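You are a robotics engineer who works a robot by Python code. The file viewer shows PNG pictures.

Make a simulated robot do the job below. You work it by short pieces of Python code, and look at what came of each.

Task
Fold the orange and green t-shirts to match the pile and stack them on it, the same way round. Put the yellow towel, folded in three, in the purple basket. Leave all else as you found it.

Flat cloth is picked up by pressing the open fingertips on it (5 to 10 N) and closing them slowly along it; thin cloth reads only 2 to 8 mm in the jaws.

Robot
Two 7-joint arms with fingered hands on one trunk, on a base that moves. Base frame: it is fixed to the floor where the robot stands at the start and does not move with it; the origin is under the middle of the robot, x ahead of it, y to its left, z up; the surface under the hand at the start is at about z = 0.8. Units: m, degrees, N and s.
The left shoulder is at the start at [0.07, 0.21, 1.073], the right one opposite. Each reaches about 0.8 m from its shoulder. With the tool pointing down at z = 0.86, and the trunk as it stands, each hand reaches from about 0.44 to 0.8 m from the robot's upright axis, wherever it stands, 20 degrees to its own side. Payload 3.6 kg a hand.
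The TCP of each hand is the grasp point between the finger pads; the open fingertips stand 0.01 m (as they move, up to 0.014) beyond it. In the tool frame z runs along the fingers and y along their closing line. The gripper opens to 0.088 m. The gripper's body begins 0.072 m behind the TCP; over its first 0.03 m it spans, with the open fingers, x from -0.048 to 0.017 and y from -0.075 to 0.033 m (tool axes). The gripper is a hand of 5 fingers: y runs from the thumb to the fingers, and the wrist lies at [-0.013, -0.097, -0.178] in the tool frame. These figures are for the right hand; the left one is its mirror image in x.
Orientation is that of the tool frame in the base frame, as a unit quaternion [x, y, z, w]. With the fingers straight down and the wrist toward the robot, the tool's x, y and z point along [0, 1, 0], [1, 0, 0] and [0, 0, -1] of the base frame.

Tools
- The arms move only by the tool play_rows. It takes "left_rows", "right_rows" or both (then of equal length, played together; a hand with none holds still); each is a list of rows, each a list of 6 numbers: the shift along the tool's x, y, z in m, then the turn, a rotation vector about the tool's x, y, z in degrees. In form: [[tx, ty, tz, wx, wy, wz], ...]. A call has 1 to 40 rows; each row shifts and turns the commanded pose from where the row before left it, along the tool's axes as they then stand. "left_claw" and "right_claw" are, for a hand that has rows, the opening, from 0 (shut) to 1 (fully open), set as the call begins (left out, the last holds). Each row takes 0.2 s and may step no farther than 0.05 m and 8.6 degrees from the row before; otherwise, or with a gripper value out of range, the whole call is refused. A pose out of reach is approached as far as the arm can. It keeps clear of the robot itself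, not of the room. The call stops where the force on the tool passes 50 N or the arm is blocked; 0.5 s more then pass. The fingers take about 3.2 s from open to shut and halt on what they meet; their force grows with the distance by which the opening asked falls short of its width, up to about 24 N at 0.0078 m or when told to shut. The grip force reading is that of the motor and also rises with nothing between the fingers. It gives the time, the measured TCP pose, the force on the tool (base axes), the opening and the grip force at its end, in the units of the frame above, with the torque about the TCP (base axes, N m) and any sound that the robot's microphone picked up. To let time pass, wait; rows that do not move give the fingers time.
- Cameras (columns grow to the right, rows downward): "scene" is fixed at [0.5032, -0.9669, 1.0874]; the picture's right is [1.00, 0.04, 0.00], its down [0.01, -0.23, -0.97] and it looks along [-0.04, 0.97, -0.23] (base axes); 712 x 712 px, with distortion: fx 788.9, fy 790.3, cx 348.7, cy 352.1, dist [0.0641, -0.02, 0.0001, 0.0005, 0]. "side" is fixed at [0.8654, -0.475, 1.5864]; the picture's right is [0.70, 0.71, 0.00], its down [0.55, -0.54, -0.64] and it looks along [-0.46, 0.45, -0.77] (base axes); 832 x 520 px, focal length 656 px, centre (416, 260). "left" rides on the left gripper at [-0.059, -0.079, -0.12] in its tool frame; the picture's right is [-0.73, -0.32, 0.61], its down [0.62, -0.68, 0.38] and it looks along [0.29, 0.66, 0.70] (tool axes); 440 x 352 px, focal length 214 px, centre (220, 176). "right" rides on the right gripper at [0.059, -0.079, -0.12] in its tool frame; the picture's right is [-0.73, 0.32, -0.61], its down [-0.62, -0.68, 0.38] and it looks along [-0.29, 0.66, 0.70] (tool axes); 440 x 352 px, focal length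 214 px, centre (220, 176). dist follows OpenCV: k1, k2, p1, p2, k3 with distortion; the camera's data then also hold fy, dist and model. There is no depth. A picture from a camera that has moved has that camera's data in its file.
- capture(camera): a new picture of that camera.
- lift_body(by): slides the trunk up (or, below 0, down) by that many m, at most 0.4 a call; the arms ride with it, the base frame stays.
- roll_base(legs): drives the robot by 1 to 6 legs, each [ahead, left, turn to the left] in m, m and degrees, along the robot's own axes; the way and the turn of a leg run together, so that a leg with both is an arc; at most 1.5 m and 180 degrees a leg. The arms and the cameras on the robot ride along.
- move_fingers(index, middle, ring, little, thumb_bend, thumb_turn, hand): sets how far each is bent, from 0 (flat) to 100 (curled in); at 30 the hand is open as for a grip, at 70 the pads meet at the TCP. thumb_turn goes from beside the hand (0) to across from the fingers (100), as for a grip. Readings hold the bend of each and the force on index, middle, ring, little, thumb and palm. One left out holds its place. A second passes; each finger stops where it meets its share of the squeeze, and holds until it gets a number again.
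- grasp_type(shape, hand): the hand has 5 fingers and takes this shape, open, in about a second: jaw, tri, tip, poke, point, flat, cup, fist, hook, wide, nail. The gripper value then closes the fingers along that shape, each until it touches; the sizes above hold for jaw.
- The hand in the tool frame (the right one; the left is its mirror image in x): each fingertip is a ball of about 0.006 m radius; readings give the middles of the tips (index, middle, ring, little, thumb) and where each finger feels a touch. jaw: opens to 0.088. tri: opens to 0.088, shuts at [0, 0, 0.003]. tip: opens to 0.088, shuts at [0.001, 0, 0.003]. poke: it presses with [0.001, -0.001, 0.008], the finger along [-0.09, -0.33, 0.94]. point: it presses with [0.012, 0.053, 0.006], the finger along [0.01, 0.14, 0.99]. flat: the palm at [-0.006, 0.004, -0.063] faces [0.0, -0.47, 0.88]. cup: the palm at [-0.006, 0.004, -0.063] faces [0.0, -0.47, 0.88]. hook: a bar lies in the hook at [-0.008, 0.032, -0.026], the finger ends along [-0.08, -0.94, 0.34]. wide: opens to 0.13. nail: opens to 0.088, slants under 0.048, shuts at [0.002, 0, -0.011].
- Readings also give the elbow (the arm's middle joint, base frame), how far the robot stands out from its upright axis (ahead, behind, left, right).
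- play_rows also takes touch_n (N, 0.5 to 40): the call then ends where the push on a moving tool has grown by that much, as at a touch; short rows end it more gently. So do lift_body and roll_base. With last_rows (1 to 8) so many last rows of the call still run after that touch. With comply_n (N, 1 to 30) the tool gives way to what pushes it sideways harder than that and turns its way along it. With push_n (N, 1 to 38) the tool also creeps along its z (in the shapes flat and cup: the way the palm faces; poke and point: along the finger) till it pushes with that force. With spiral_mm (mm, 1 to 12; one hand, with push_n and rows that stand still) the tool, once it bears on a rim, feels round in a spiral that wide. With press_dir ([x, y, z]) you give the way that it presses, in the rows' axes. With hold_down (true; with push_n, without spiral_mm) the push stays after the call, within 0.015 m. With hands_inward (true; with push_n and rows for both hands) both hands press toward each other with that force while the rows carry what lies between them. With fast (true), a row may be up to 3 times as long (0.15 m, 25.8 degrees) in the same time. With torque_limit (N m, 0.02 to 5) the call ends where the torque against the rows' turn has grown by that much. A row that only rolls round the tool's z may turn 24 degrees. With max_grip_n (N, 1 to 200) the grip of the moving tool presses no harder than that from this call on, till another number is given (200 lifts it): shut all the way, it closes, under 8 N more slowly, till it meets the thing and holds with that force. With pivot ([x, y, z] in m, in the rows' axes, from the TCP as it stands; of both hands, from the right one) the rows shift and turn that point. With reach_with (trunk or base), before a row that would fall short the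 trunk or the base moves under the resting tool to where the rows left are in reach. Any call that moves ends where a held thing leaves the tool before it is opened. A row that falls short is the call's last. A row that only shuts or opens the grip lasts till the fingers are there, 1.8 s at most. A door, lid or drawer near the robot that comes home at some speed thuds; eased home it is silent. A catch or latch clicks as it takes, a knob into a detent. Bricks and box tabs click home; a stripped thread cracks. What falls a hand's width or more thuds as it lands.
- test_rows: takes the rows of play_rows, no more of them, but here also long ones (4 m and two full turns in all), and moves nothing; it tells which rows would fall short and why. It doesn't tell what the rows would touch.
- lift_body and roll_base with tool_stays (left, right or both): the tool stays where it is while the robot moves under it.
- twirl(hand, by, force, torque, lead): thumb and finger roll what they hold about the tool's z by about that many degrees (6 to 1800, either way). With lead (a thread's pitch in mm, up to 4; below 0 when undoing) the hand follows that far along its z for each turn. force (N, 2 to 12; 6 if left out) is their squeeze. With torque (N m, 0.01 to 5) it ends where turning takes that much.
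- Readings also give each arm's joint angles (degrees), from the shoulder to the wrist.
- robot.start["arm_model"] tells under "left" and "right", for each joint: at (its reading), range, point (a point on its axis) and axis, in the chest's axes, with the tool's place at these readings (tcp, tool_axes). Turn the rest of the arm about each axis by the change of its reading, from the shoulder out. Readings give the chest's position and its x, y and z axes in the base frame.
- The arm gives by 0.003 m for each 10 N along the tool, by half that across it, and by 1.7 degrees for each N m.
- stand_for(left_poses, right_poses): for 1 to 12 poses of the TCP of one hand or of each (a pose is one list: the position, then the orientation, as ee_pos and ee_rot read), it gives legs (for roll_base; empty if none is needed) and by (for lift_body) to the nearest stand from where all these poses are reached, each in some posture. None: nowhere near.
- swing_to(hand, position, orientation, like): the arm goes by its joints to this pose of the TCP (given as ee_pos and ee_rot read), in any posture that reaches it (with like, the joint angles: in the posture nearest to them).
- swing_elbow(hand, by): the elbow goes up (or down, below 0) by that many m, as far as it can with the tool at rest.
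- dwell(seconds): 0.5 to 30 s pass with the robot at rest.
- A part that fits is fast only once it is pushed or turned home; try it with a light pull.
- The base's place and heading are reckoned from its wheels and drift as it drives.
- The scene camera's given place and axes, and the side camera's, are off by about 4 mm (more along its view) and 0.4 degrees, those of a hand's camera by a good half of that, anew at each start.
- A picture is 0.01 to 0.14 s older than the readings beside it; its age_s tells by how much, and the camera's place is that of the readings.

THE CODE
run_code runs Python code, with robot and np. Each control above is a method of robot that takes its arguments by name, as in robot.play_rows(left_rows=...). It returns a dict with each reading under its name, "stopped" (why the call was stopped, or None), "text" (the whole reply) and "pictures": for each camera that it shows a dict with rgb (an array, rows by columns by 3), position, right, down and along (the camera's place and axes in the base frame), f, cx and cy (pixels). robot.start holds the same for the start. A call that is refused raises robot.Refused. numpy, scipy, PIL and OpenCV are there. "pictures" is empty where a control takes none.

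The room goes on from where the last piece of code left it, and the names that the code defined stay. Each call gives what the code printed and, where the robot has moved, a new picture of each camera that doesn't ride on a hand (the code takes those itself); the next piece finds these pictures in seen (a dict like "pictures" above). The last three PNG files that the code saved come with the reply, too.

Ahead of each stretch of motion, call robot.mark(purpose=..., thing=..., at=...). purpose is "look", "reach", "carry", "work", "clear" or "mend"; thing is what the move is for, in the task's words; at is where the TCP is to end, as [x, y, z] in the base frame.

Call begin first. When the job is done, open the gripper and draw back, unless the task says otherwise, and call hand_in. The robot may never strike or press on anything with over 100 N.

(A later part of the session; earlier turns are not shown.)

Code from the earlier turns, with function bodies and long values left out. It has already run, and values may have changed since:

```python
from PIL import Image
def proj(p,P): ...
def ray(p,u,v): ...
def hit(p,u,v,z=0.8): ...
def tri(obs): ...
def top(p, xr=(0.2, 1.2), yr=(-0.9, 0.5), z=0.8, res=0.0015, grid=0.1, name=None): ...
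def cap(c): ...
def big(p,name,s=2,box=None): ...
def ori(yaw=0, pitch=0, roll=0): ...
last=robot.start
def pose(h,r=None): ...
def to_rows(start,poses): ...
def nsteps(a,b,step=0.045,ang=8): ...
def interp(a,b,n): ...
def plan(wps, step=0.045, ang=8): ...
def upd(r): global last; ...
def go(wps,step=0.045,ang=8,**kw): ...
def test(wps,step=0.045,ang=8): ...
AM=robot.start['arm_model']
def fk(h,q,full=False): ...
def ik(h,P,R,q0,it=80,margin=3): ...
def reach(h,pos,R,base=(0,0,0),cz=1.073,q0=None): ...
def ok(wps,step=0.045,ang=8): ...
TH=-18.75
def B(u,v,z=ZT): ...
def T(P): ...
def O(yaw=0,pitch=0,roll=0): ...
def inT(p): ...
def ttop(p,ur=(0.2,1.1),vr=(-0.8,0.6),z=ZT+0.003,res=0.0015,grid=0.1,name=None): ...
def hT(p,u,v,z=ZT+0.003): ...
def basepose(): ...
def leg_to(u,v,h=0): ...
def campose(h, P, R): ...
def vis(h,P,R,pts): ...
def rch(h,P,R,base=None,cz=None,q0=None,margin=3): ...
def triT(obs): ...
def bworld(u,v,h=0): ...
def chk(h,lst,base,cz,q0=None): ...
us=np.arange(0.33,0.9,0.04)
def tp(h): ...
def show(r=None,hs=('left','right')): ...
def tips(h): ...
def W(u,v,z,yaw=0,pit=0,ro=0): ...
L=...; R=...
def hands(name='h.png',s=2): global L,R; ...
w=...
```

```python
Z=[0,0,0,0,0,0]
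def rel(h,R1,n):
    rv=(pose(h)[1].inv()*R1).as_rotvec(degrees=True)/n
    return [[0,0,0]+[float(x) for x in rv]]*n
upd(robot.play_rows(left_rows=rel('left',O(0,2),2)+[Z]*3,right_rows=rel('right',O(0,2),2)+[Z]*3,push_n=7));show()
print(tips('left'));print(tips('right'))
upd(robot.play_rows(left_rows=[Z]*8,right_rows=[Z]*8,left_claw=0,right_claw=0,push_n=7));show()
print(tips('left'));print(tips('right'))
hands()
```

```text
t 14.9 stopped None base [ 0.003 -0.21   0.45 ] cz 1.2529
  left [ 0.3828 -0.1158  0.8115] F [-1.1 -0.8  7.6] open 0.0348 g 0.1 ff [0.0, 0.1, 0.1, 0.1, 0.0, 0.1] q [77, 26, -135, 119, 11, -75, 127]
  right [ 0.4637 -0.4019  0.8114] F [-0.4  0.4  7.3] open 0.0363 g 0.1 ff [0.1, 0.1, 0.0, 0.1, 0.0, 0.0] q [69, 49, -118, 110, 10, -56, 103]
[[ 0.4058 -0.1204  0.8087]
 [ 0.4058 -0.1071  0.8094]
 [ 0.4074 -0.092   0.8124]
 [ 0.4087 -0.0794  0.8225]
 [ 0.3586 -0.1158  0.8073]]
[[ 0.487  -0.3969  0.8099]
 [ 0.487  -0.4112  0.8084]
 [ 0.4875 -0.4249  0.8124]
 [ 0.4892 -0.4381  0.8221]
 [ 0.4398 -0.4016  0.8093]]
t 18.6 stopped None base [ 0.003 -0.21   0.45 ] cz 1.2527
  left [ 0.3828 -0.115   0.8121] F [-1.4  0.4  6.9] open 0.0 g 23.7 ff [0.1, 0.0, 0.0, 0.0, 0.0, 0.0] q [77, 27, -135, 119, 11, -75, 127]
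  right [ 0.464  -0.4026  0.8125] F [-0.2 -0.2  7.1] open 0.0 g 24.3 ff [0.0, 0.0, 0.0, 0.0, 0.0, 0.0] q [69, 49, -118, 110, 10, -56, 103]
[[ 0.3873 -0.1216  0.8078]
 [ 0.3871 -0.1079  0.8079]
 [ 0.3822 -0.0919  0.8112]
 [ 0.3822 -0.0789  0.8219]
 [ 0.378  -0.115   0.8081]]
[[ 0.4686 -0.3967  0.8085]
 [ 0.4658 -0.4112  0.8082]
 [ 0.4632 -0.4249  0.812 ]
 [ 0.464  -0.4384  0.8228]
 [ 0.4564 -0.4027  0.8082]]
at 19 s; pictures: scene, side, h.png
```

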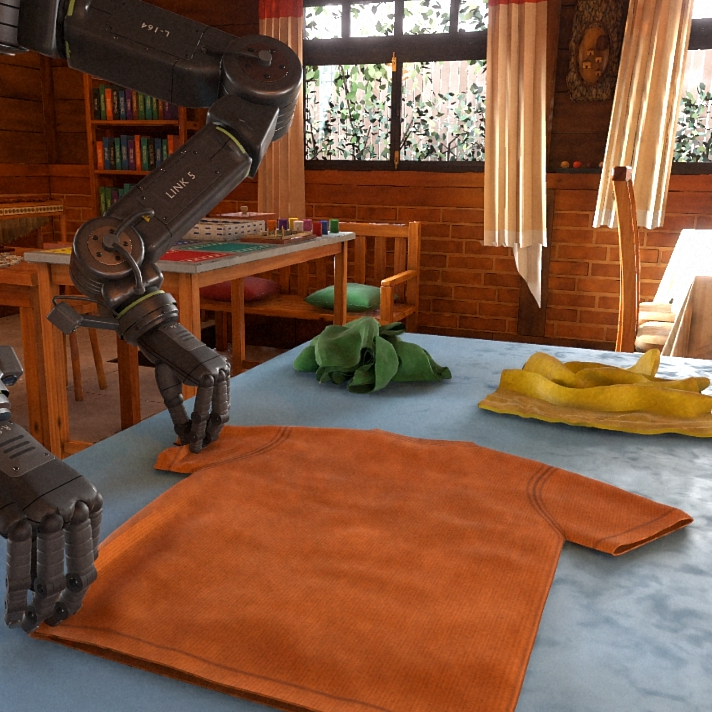

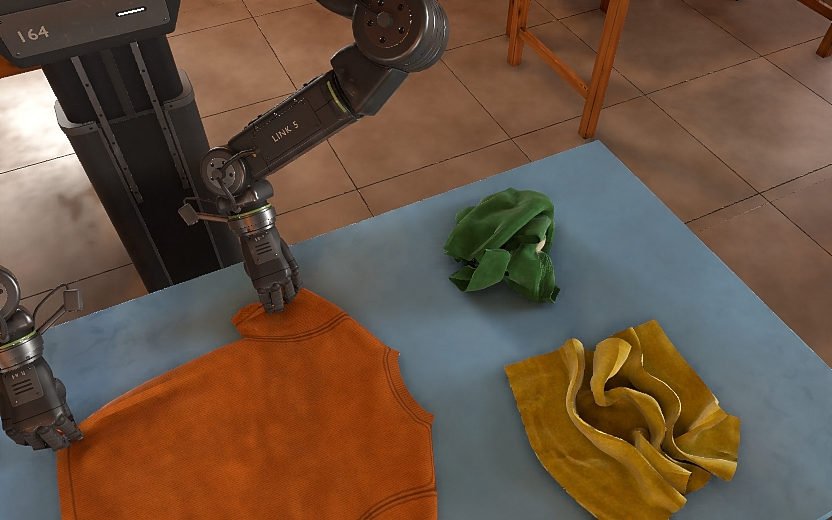

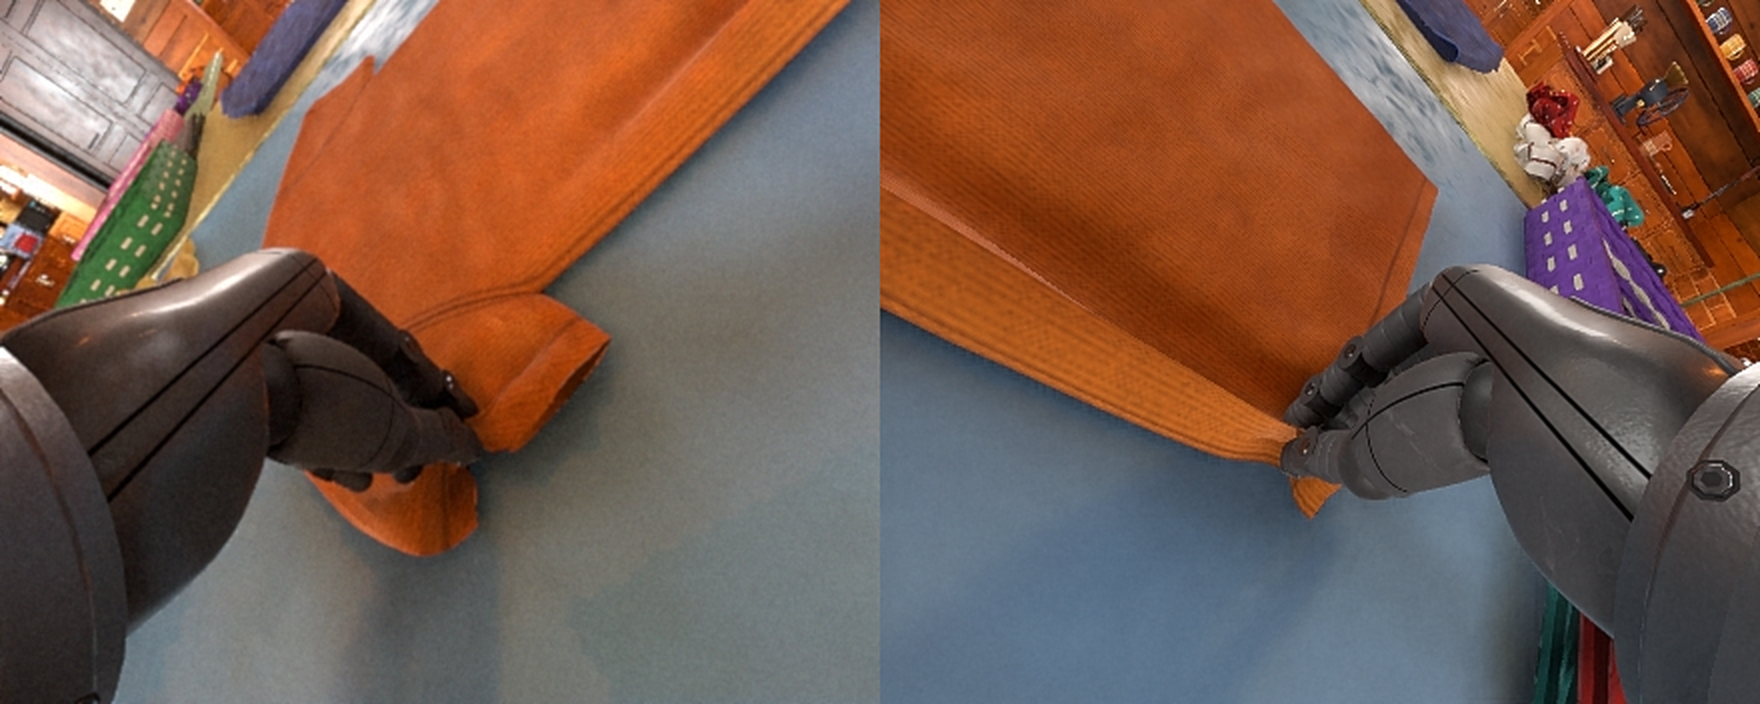

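```python
ZT=0.801
a=ttop(seen['side'],(0.25,0.95),(-0.5,0.2),z=0.806,res=0.001,grid=0.05);b=ttop(seen['scene'],(0.25,0.95),(-0.5,0.2),z=0.81,res=0.001,grid=0.05)
Image.fromarray(np.hstack([a,b])).save('c.png')
print(hT(R,(1437-880)/2,188/2,0.805),hT(L,374/2,57/2,0.805))
wl=[W(0.392,-0.115,0.85,0,0),W(0.43,-0.115,0.895,0,-8),W(0.495,-0.115,0.915,0,-16),W(0.56,-0.115,0.89,0,-26),W(0.60,-0.115,0.85,0,-34),W(0.61,-0.115,0.828,0,-38)]
wr=[W(0.468,-0.4025,0.827,0,0),W(0.482,-0.4025,0.843,0,-8),W(0.50,-0.4025,0.855,0,-16),W(0.52,-0.4025,0.853,0,-26),W(0.532,-0.4025,0.84,0,-34),W(0.534,-0.4025,0.826,0,-38)]
print(ok({'left':wl,'right':wr},step=0.02,ang=5))
```

```text
[ 0.7442 -0.4331  0.805 ] [ 0.7972 -0.1857  0.805 ]
left hand would fall short: row 17, 18 (row 17: the arm is stretched; short by 0.007 m and 1.0 degrees; the last pose is in reach with the trunk moved by -0.1 m; with reach_with the robot looks for a place from which the rows are in reach)
False
at 19 s; pictures: scene, side, c.png
```

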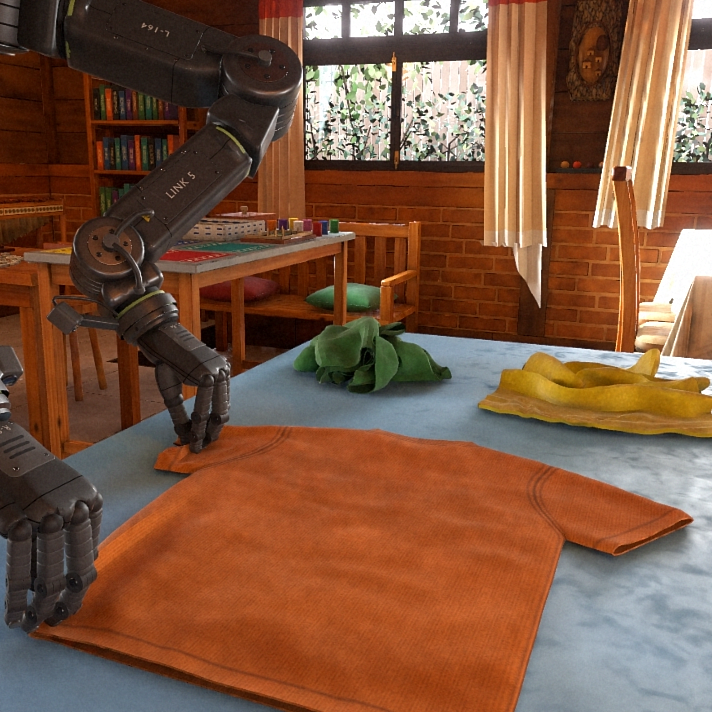

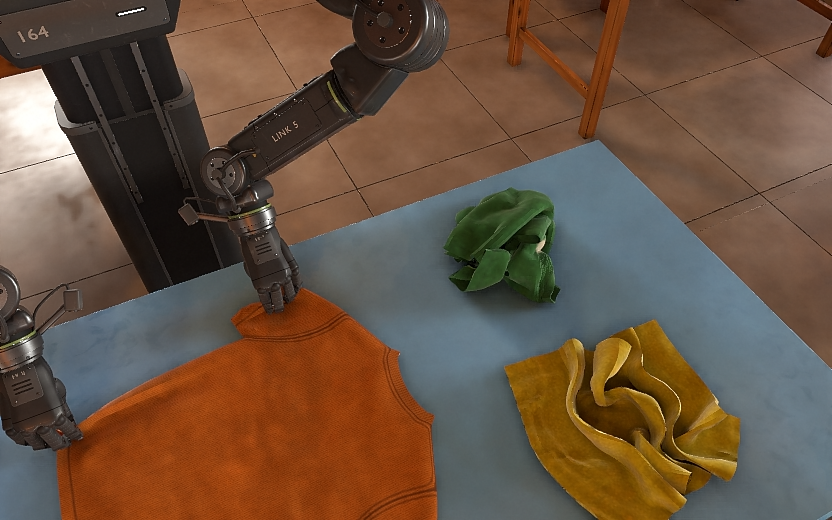

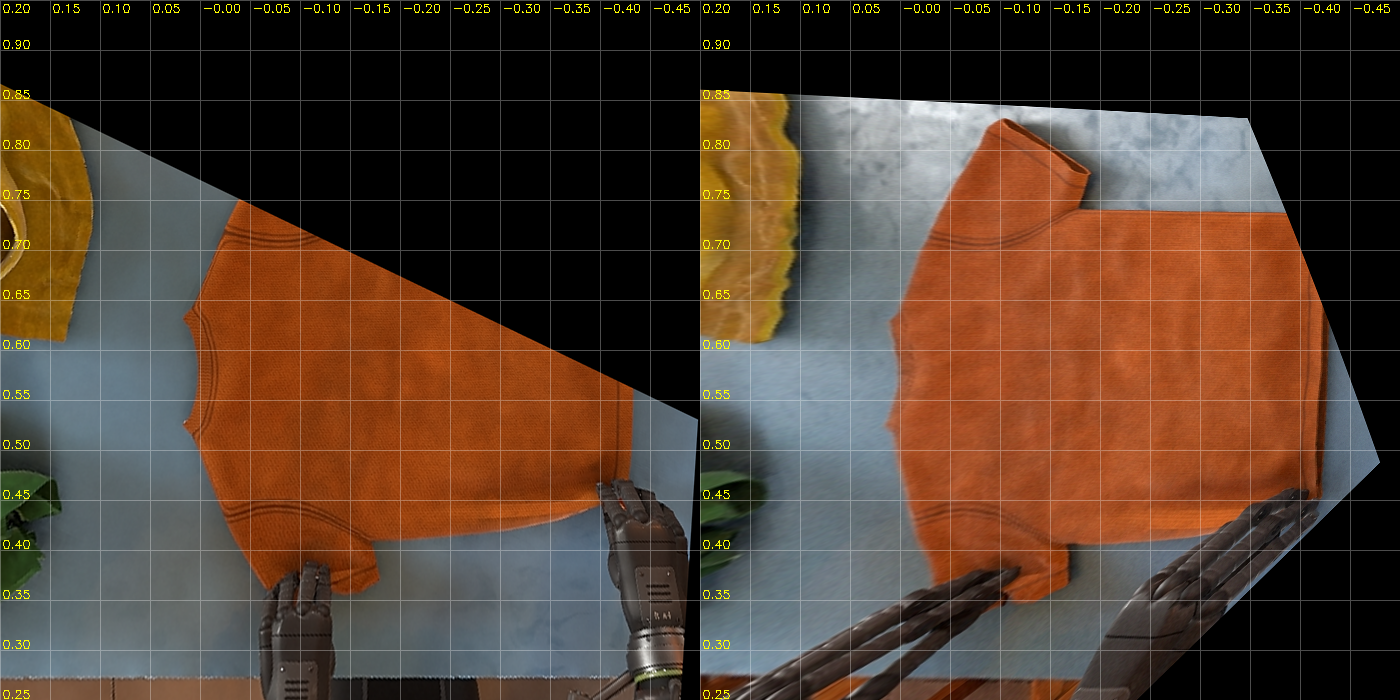

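```python
wl=[W(0.392,-0.115,0.85,0,0),W(0.43,-0.115,0.895,0,-6),W(0.492,-0.115,0.915,0,-12),W(0.555,-0.115,0.89,0,-18),W(0.593,-0.115,0.85,0,-22),W(0.603,-0.115,0.826,0,-25)]
wr=[W(0.468,-0.4025,0.827,0,0),W(0.482,-0.4025,0.843,0,-8),W(0.50,-0.4025,0.855,0,-16),W(0.517,-0.4025,0.852,0,-26),W(0.527,-0.4025,0.84,0,-34),W(0.529,-0.4025,0.826,0,-38)]
if ok({'left':wl,'right':wr},step=0.02,ang=5):
    robot.mark(purpose='work',thing='orange t-shirt, fold the near side in',at=list(wl[-1][0]))
    go({'left':wl[:3],'right':wr[:3]},step=0.02,ang=5)
    hands()
```

```text
t 21.8 stopped None base [ 0.003 -0.21   0.45 ] cz 1.2534
  left [ 0.4909 -0.1145  0.9128] F [-1.3 -0.2  0. ] open 0.0 g 24.0 ff [0.1, 0.0, 0.0, 0.0, 0.1, 0.1] q [94, 30, -123, 107, 54, -57, 93]
  right [ 0.5005 -0.4031  0.8516] F [ 0.4  1.1 -0.2] open 0.0 g 24.1 ff [0.0, 0.0, 0.0, 0.0, 0.0, 0.1] q [83, 44, -119, 99, 54, -50, 75]
at 22 s; pictures: scene, side, h.png
```

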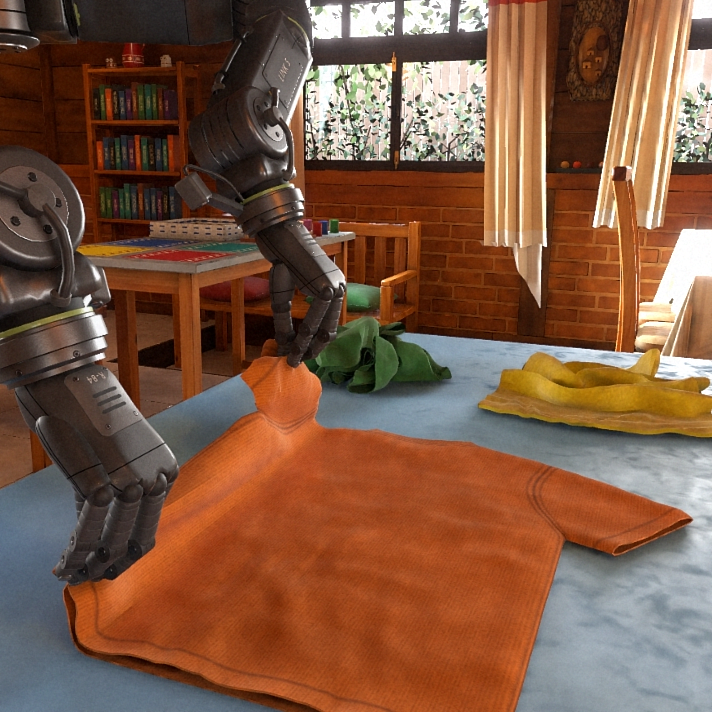

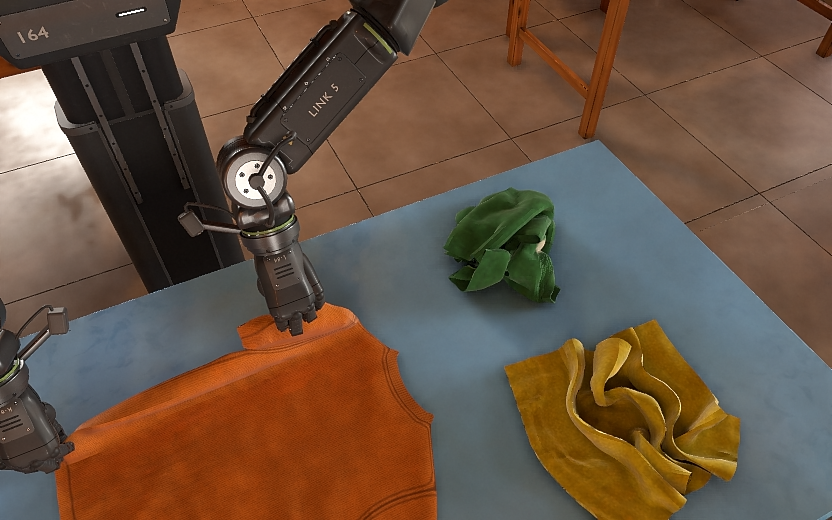

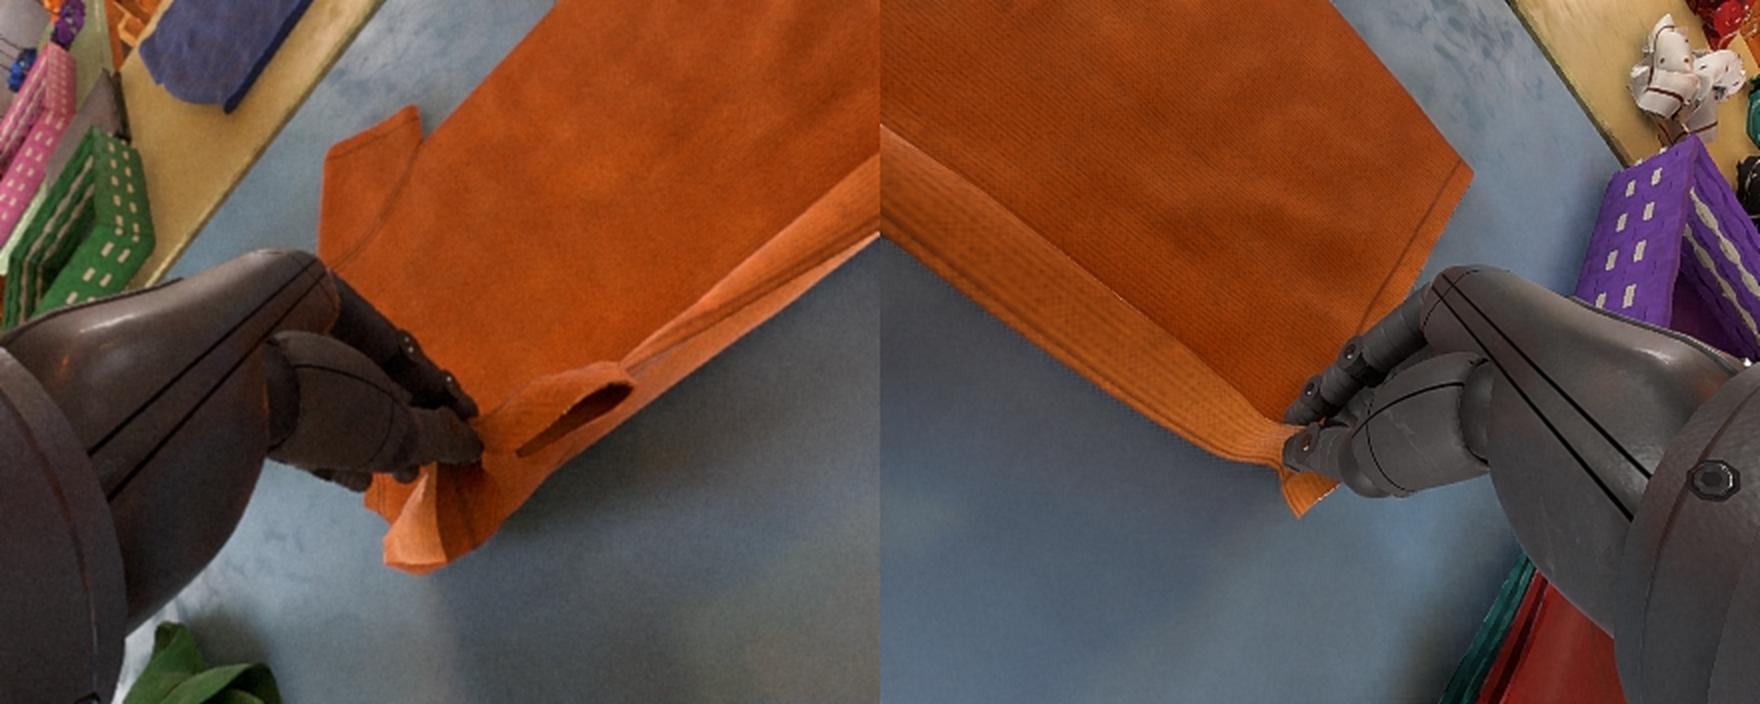

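```python
go({'left':wl[3:],'right':wr[3:]},step=0.02,ang=5)
hands()
def maps(ur=(0.25,0.95),vr=(-0.5,0.2),z=0.81,name='c.png',cams=('side','scene'),res=0.001):
    ims=[ttop(cap(c),ur,vr,z=z,res=res,grid=0.05) for c in cams]
    Image.fromarray(np.hstack(ims)).save(name)
maps()
```

```text
t 25.0 stopped None base [ 0.003 -0.21   0.45 ] cz 1.2521
  left [ 0.6034 -0.1159  0.8269] F [-1.1  0.6  0.9] open 0.0 g 23.9 ff [0.0, 0.0, 0.0, 0.1, 0.0, 0.1] q [76, 10, -114, 46, 90, -52, 42]
  right [ 0.5291 -0.4025  0.8259] F [ 1.5  2.6 -0.7] open 0.0 g 23.7 ff [0.0, 0.1, 0.0, 0.0, 0.0, 0.0] q [78, 29, -114, 66, 93, -59, 38]
at 25 s; pictures: scene, side, h.png, c.png
```

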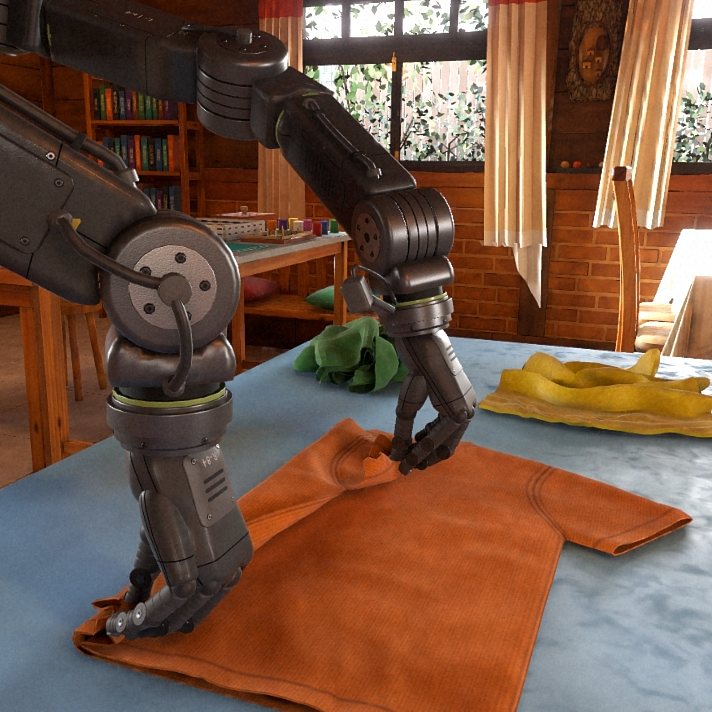

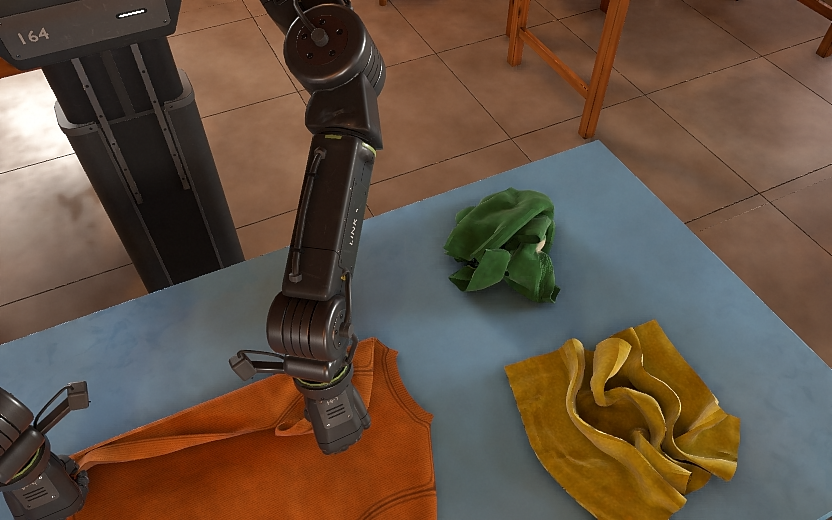

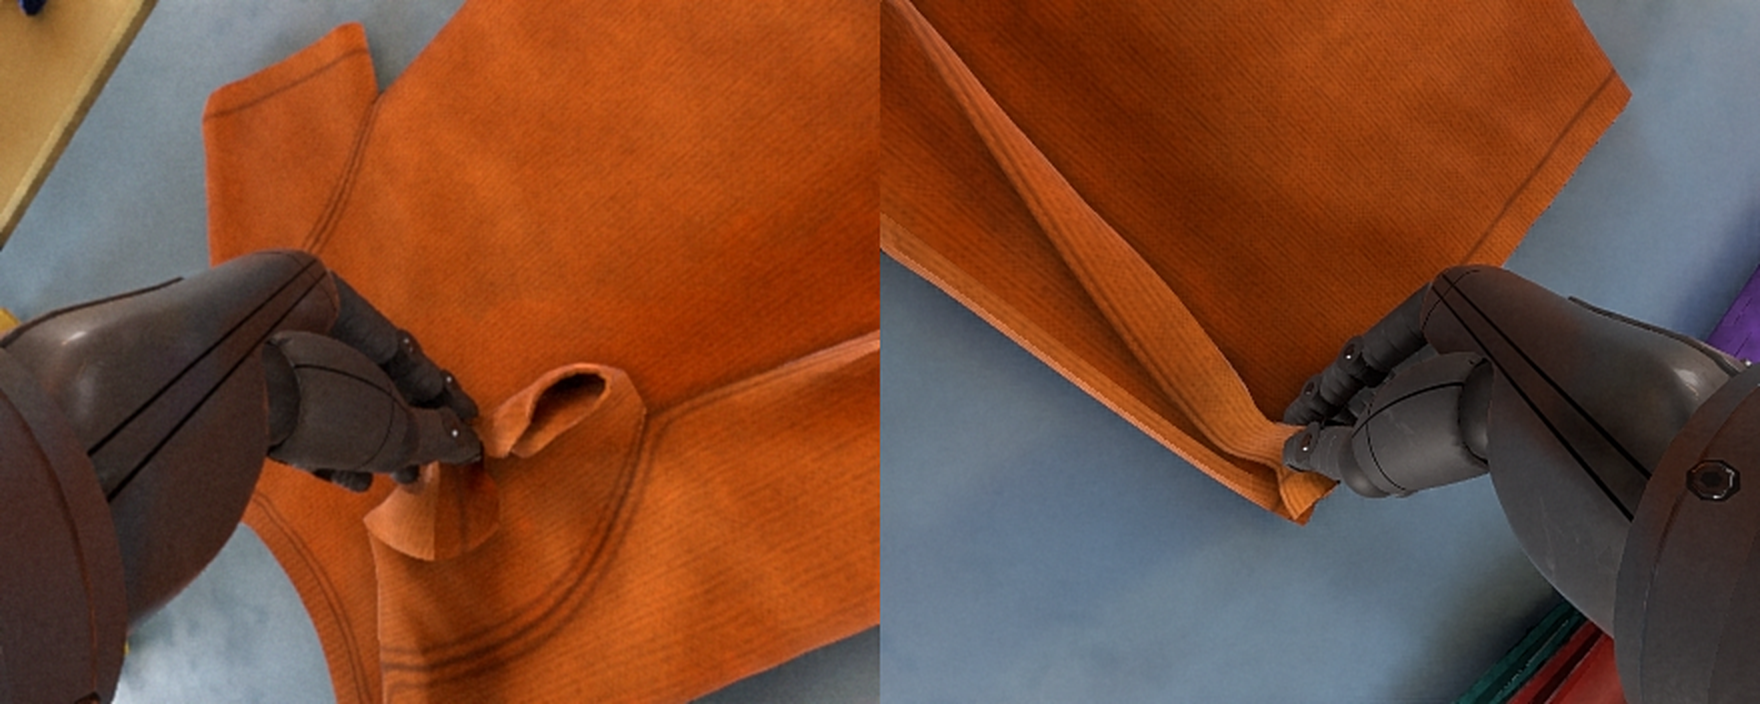

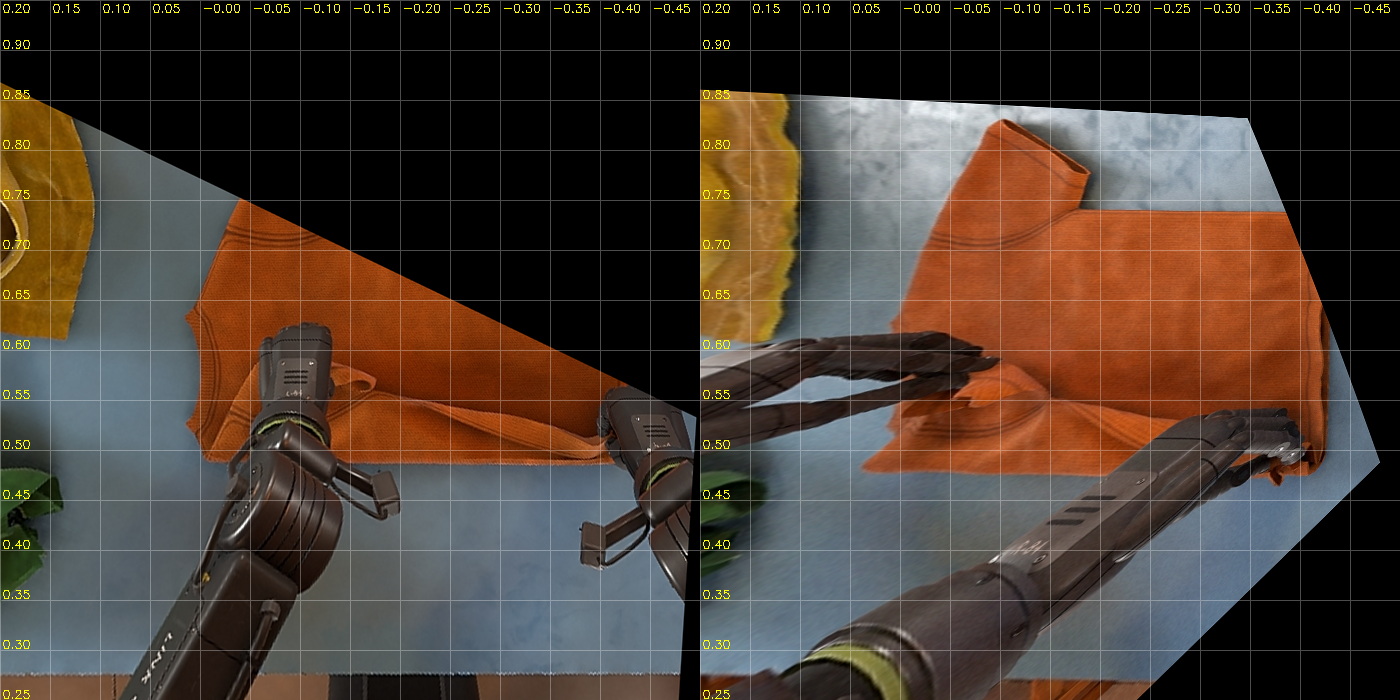

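```python
robot.mark(purpose='clear',thing='orange t-shirt',at=list(B(0.65,-0.115,0.9)))
go({'left':[W(0.617,-0.115,0.832,0,-22)],'right':[W(0.543,-0.4025,0.836,0,-34)]},step=0.0035,left_claw=0.35,right_claw=0.35)
w={'left':[W(0.645,-0.115,0.86,0,-12),W(0.66,-0.115,0.91,0,2)],'right':[W(0.575,-0.4025,0.86,0,-22),W(0.61,-0.4025,0.91,0,0)]}
if ok(w,0.025): go(w,0.025)
hands();maps()
```

```text
t 26.4 stopped None base [ 0.003 -0.21   0.45 ] cz 1.2521
  left [ 0.617  -0.1148  0.8322] F [-1.   0.7  1.4] open 0.0317 g 0.2 ff [0.0, 0.1, 0.1, 0.0, 0.0, 0.1] q [76, 10, -114, 46, 88, -50, 43]
  right [ 0.5428 -0.4025  0.8359] F [ 1.3  2.  -0.2] open 0.0315 g 0.0 ff [0.1, 0.0, 0.0, 0.0, 0.1, 0.0] q [79, 30, -114, 66, 91, -57, 40]
t 28.3 stopped None base [ 0.003 -0.21   0.45 ] cz 1.2524
  left [ 0.6593 -0.1152  0.9104] F [ 0.   0.  -0.7] open 0.0317 g 0.1 ff [0.0, 0.0, 0.1, 0.0, 0.0, 0.1] q [87, 19, -119, 71, 52, -43, 80]
  right [ 0.6092 -0.4024  0.9102] F [ 0.4  0.  -0.1] open 0.0315 g 0.1 ff [0.0, 0.1, 0.1, 0.0, 0.0, 0.1] q [89, 40, -118, 90, 46, -44, 78]
at 28 s; pictures: scene, side, h.png, c.png
```

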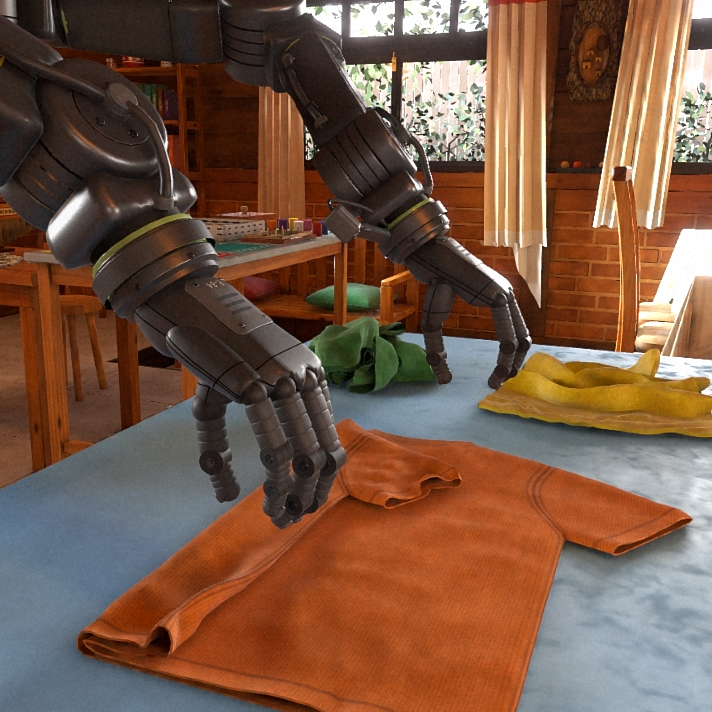

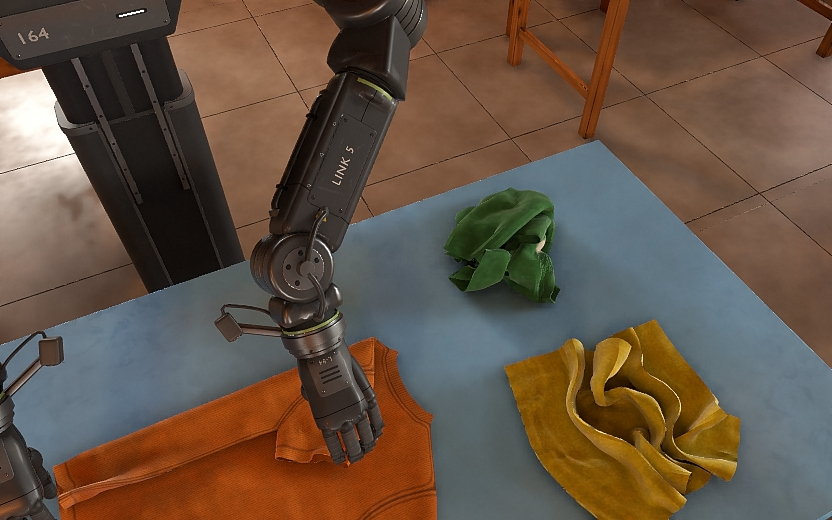

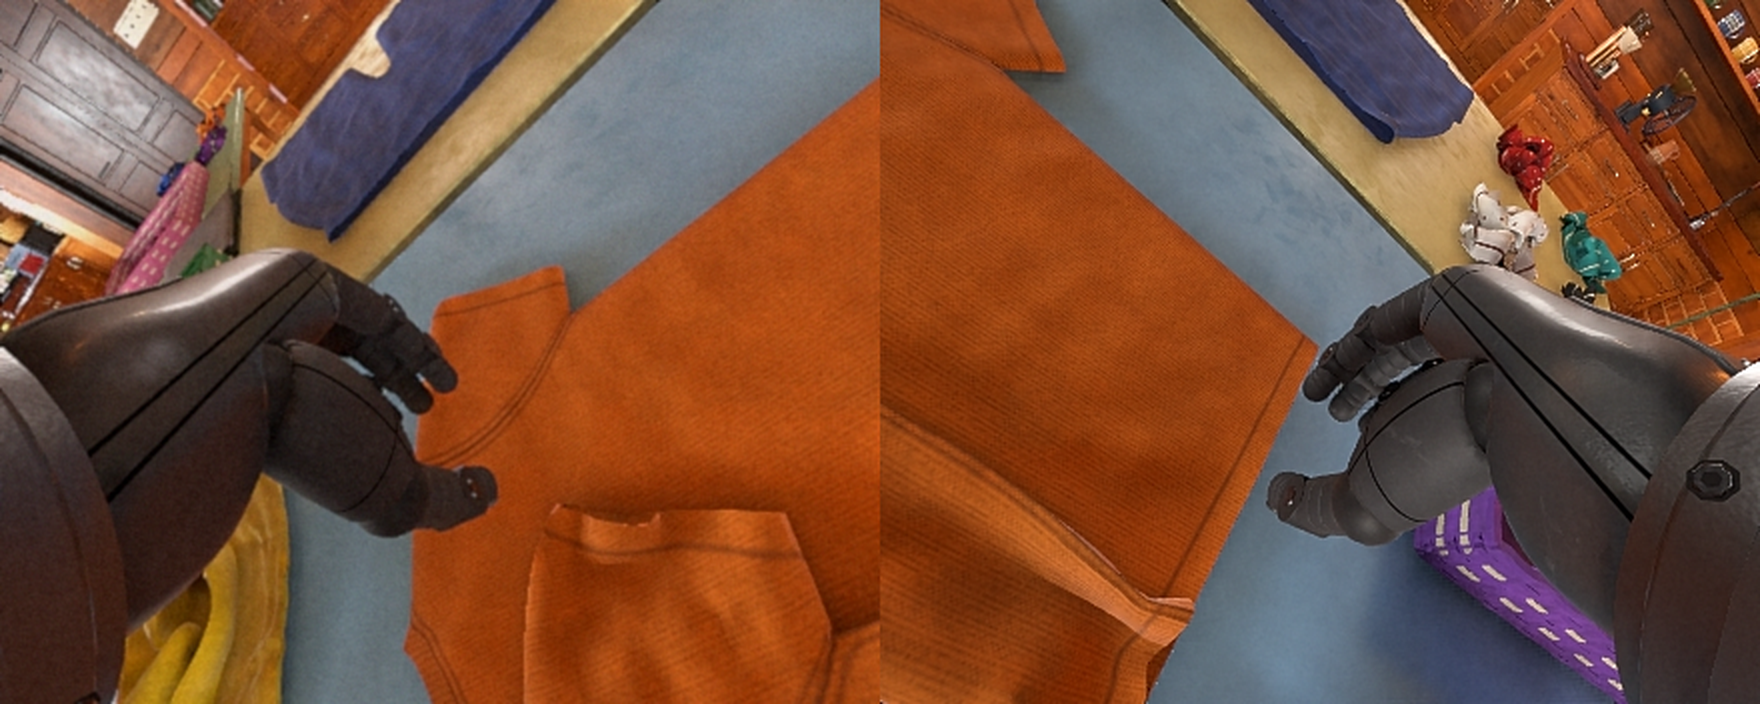

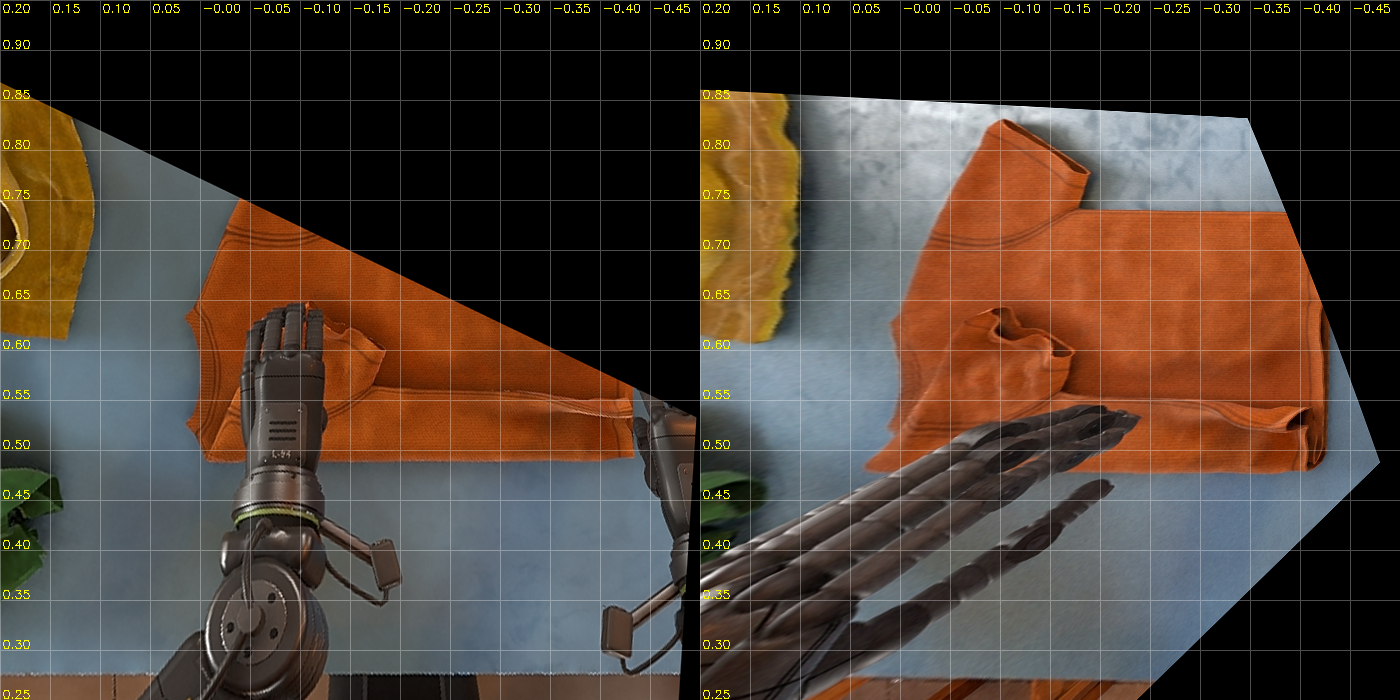

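```python
for z in [0.8,0.85,0.9,0.95,1.0,1.05]:
    print(z,hT(seen['side'],72,137,z),hT(seen['side'],185,106,z))
for bu in [0.06,0.08,0.10,0.12]:
  for cz in [1.15,1.2,1.25]:
    print(bu,cz,chk('left',[(0.80,-0.12,0.81,0,2),(0.66,-0.12,0.92,0,15),(0.55,-0.12,0.83,0,30),(0.5,-0.12,0.88,0,20)],(bu,-0.21),cz),chk('right',[(0.715,-0.405,0.81,0,2),(0.66,-0.405,0.85,0,15),(0.63,-0.405,0.83,0,35),(0.58,-0.405,0.88,0,20)],(bu,-0.21),cz))
print(hT(L,566/2,266/2,0.805),hT(L,440/2,300/2,0.805),hT(R,(1317-880)/2,345/2,0.805))
```

```text
0.8 [-0.1601 -0.3328  0.8   ] [-0.1621 -0.1231  0.8   ]
0.85 [-0.0881 -0.3225  0.85  ] [-0.09   -0.1262  0.85  ]
0.9 [-0.0161 -0.3123  0.9   ] [-0.0179 -0.1293  0.9   ]
0.95 [ 0.0559 -0.302   0.95  ] [ 0.0543 -0.1324  0.95  ]
1.0 [ 0.1279 -0.2918  1.    ] [ 0.1264 -0.1354  1.    ]
1.05 [ 0.1998 -0.2815  1.05  ] [ 0.1985 -0.1385  1.05  ]
0.06 1.15 ('####', array([ -7.,  -5., -23., 136., -24., -76.,  12.])) ('####', array([ 41.,  57., -61., 125.,   9., -67.,  71.]))
0.06 1.2 ('....', array([ 167.,  -20.,  -21.,    5.,  113.,  -78., -169.])) ('####', array([ 27.,  51., -52., 120.,   1., -62.,  67.]))
0.06 1.25 ('....', array([ 167.,  -17.,  -28.,    5.,  106.,  -78., -169.])) ('####', array([ 18.,  45., -47., 113.,  -6., -56.,  65.]))
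0.08 1.15 ('####', array([-11.,  -6., -25., 139., -26., -75.,  12.])) ('####', array([ 37.,  58., -59., 129.,   7., -69.,  72.]))
0.08 1.2 ('####', array([-13.,   3., -27., 133., -26., -67.,  23.])) ('####', array([ 22.,  52., -50., 123.,  -1., -64.,  67.]))
0.08 1.25 ('....', array([ 167.,  -20.,  -14.,    5.,  120.,  -78., -169.])) ('####', array([ 14.,  46., -45., 116.,  -8., -57.,  65.]))
0.1 1.15 ('###.', array([-15.,  -5., -26., 141., -28., -74.,  12.])) ('####', array([ 33.,  59., -57., 133.,   5., -71.,  72.]))
0.1 1.2 ('####', array([-17.,   3., -28., 136., -28., -66.,  23.])) ('####', array([ 17.,  53., -47., 127.,  -3., -65.,  67.]))
0.1 1.25 ('####', array([-16.,  12., -31., 128., -31., -60.,  37.])) ('####', array([  9.,  47., -43., 120., -10., -58.,  65.]))
0.12 1.15 ('###.', array([-20.,  -5., -28., 141., -30., -73.,  12.])) ('####', array([ 27.,  60., -53., 137.,   3., -72.,  72.]))
0.12 1.2 ('####', array([-21.,   4., -29., 138., -31., -65.,  24.])) ('####', array([ 12.,  53., -44., 131.,  -5., -66.,  66.]))
0.12 1.25 ('####', array([-20.,  12., -32., 130., -34., -60.,  38.])) ('####', array([  5.,  48., -41., 123., -12., -58.,  65.]))
[ 0.7879 -0.1882  0.805 ] [ 0.8515 -0.0971  0.805 ] [ 0.7462 -0.4323  0.805 ]
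at 28 s; pictures: none, as the robot has not moved
```

```python
robot.mark(purpose='reach',thing='orange t-shirt, far sleeve and hem corner',at=list(B(0.805,-0.112,0.812)))
upd(robot.roll_base(legs=[leg_to(0.115,-0.21)]));show()
def pinch(targets,claw=None,zt=0.818,push=7,grip=None,nz=6,step=0.03):
    # targets: hand->(u,v,yaw,pitch,roll); go down to just above the cloth, press, close
    w={h:[W(t[0],t[1],zt+0.02,*t[2:]),W(t[0],t[1],zt,*t[2:])] for h,t in targets.items()}
    if not ok(w,step): return False
    kw={h+'_claw':claw for h in targets} if claw is not None else {}
    go(w,step,**kw)
    upd(robot.play_rows(**{h+'_rows':[Z]*5 for h in targets},push_n=push));show(hs=tuple(targets))
    return True
def shut(hs,push=7,grip=None,n=6):
    kw={'max_grip_n':grip} if grip else {}
    upd(robot.play_rows(**{h+'_rows':[Z]*n for h in hs},**{h+'_claw':0 for h in hs},push_n=push,**kw));show(hs=tuple(hs))
hands()
print(hT(L,566/2,266/2,0.805))
a=ttop(L,(0.6,0.95),(-0.5,0.05),z=0.805,res=0.0008,grid=0.05);b=ttop(R,(0.6,0.95),(-0.5,0.05),z=0.805,res=0.0008,grid=0.05)
Image.fromarray(np.hstack([a,b])).save('c.png')
```

```text
t 30.1 stopped None base [ 0.105 -0.209  0.15 ] cz 1.2523
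  left [ 0.7686 -0.1214  0.9095] F [-0.9 -0.2 -1.1] open 0.0317 g 0.0 ff [0.0, 0.0, 0.0, 0.0, 0.0, 0.0] q [87, 19, -119, 71, 53, -43, 80]
  right [ 0.7158 -0.408   0.9095] F [0.2 0.4 0.1] open 0.0315 g 0.1 ff [0.0, 0.0, 0.1, 0.1, 0.0, 0.0] q [89, 40, -118, 90, 46, -44, 78]
[ 0.8952 -0.1956  0.805 ]
at 30 s; pictures: scene, side, h.png, c.png
```

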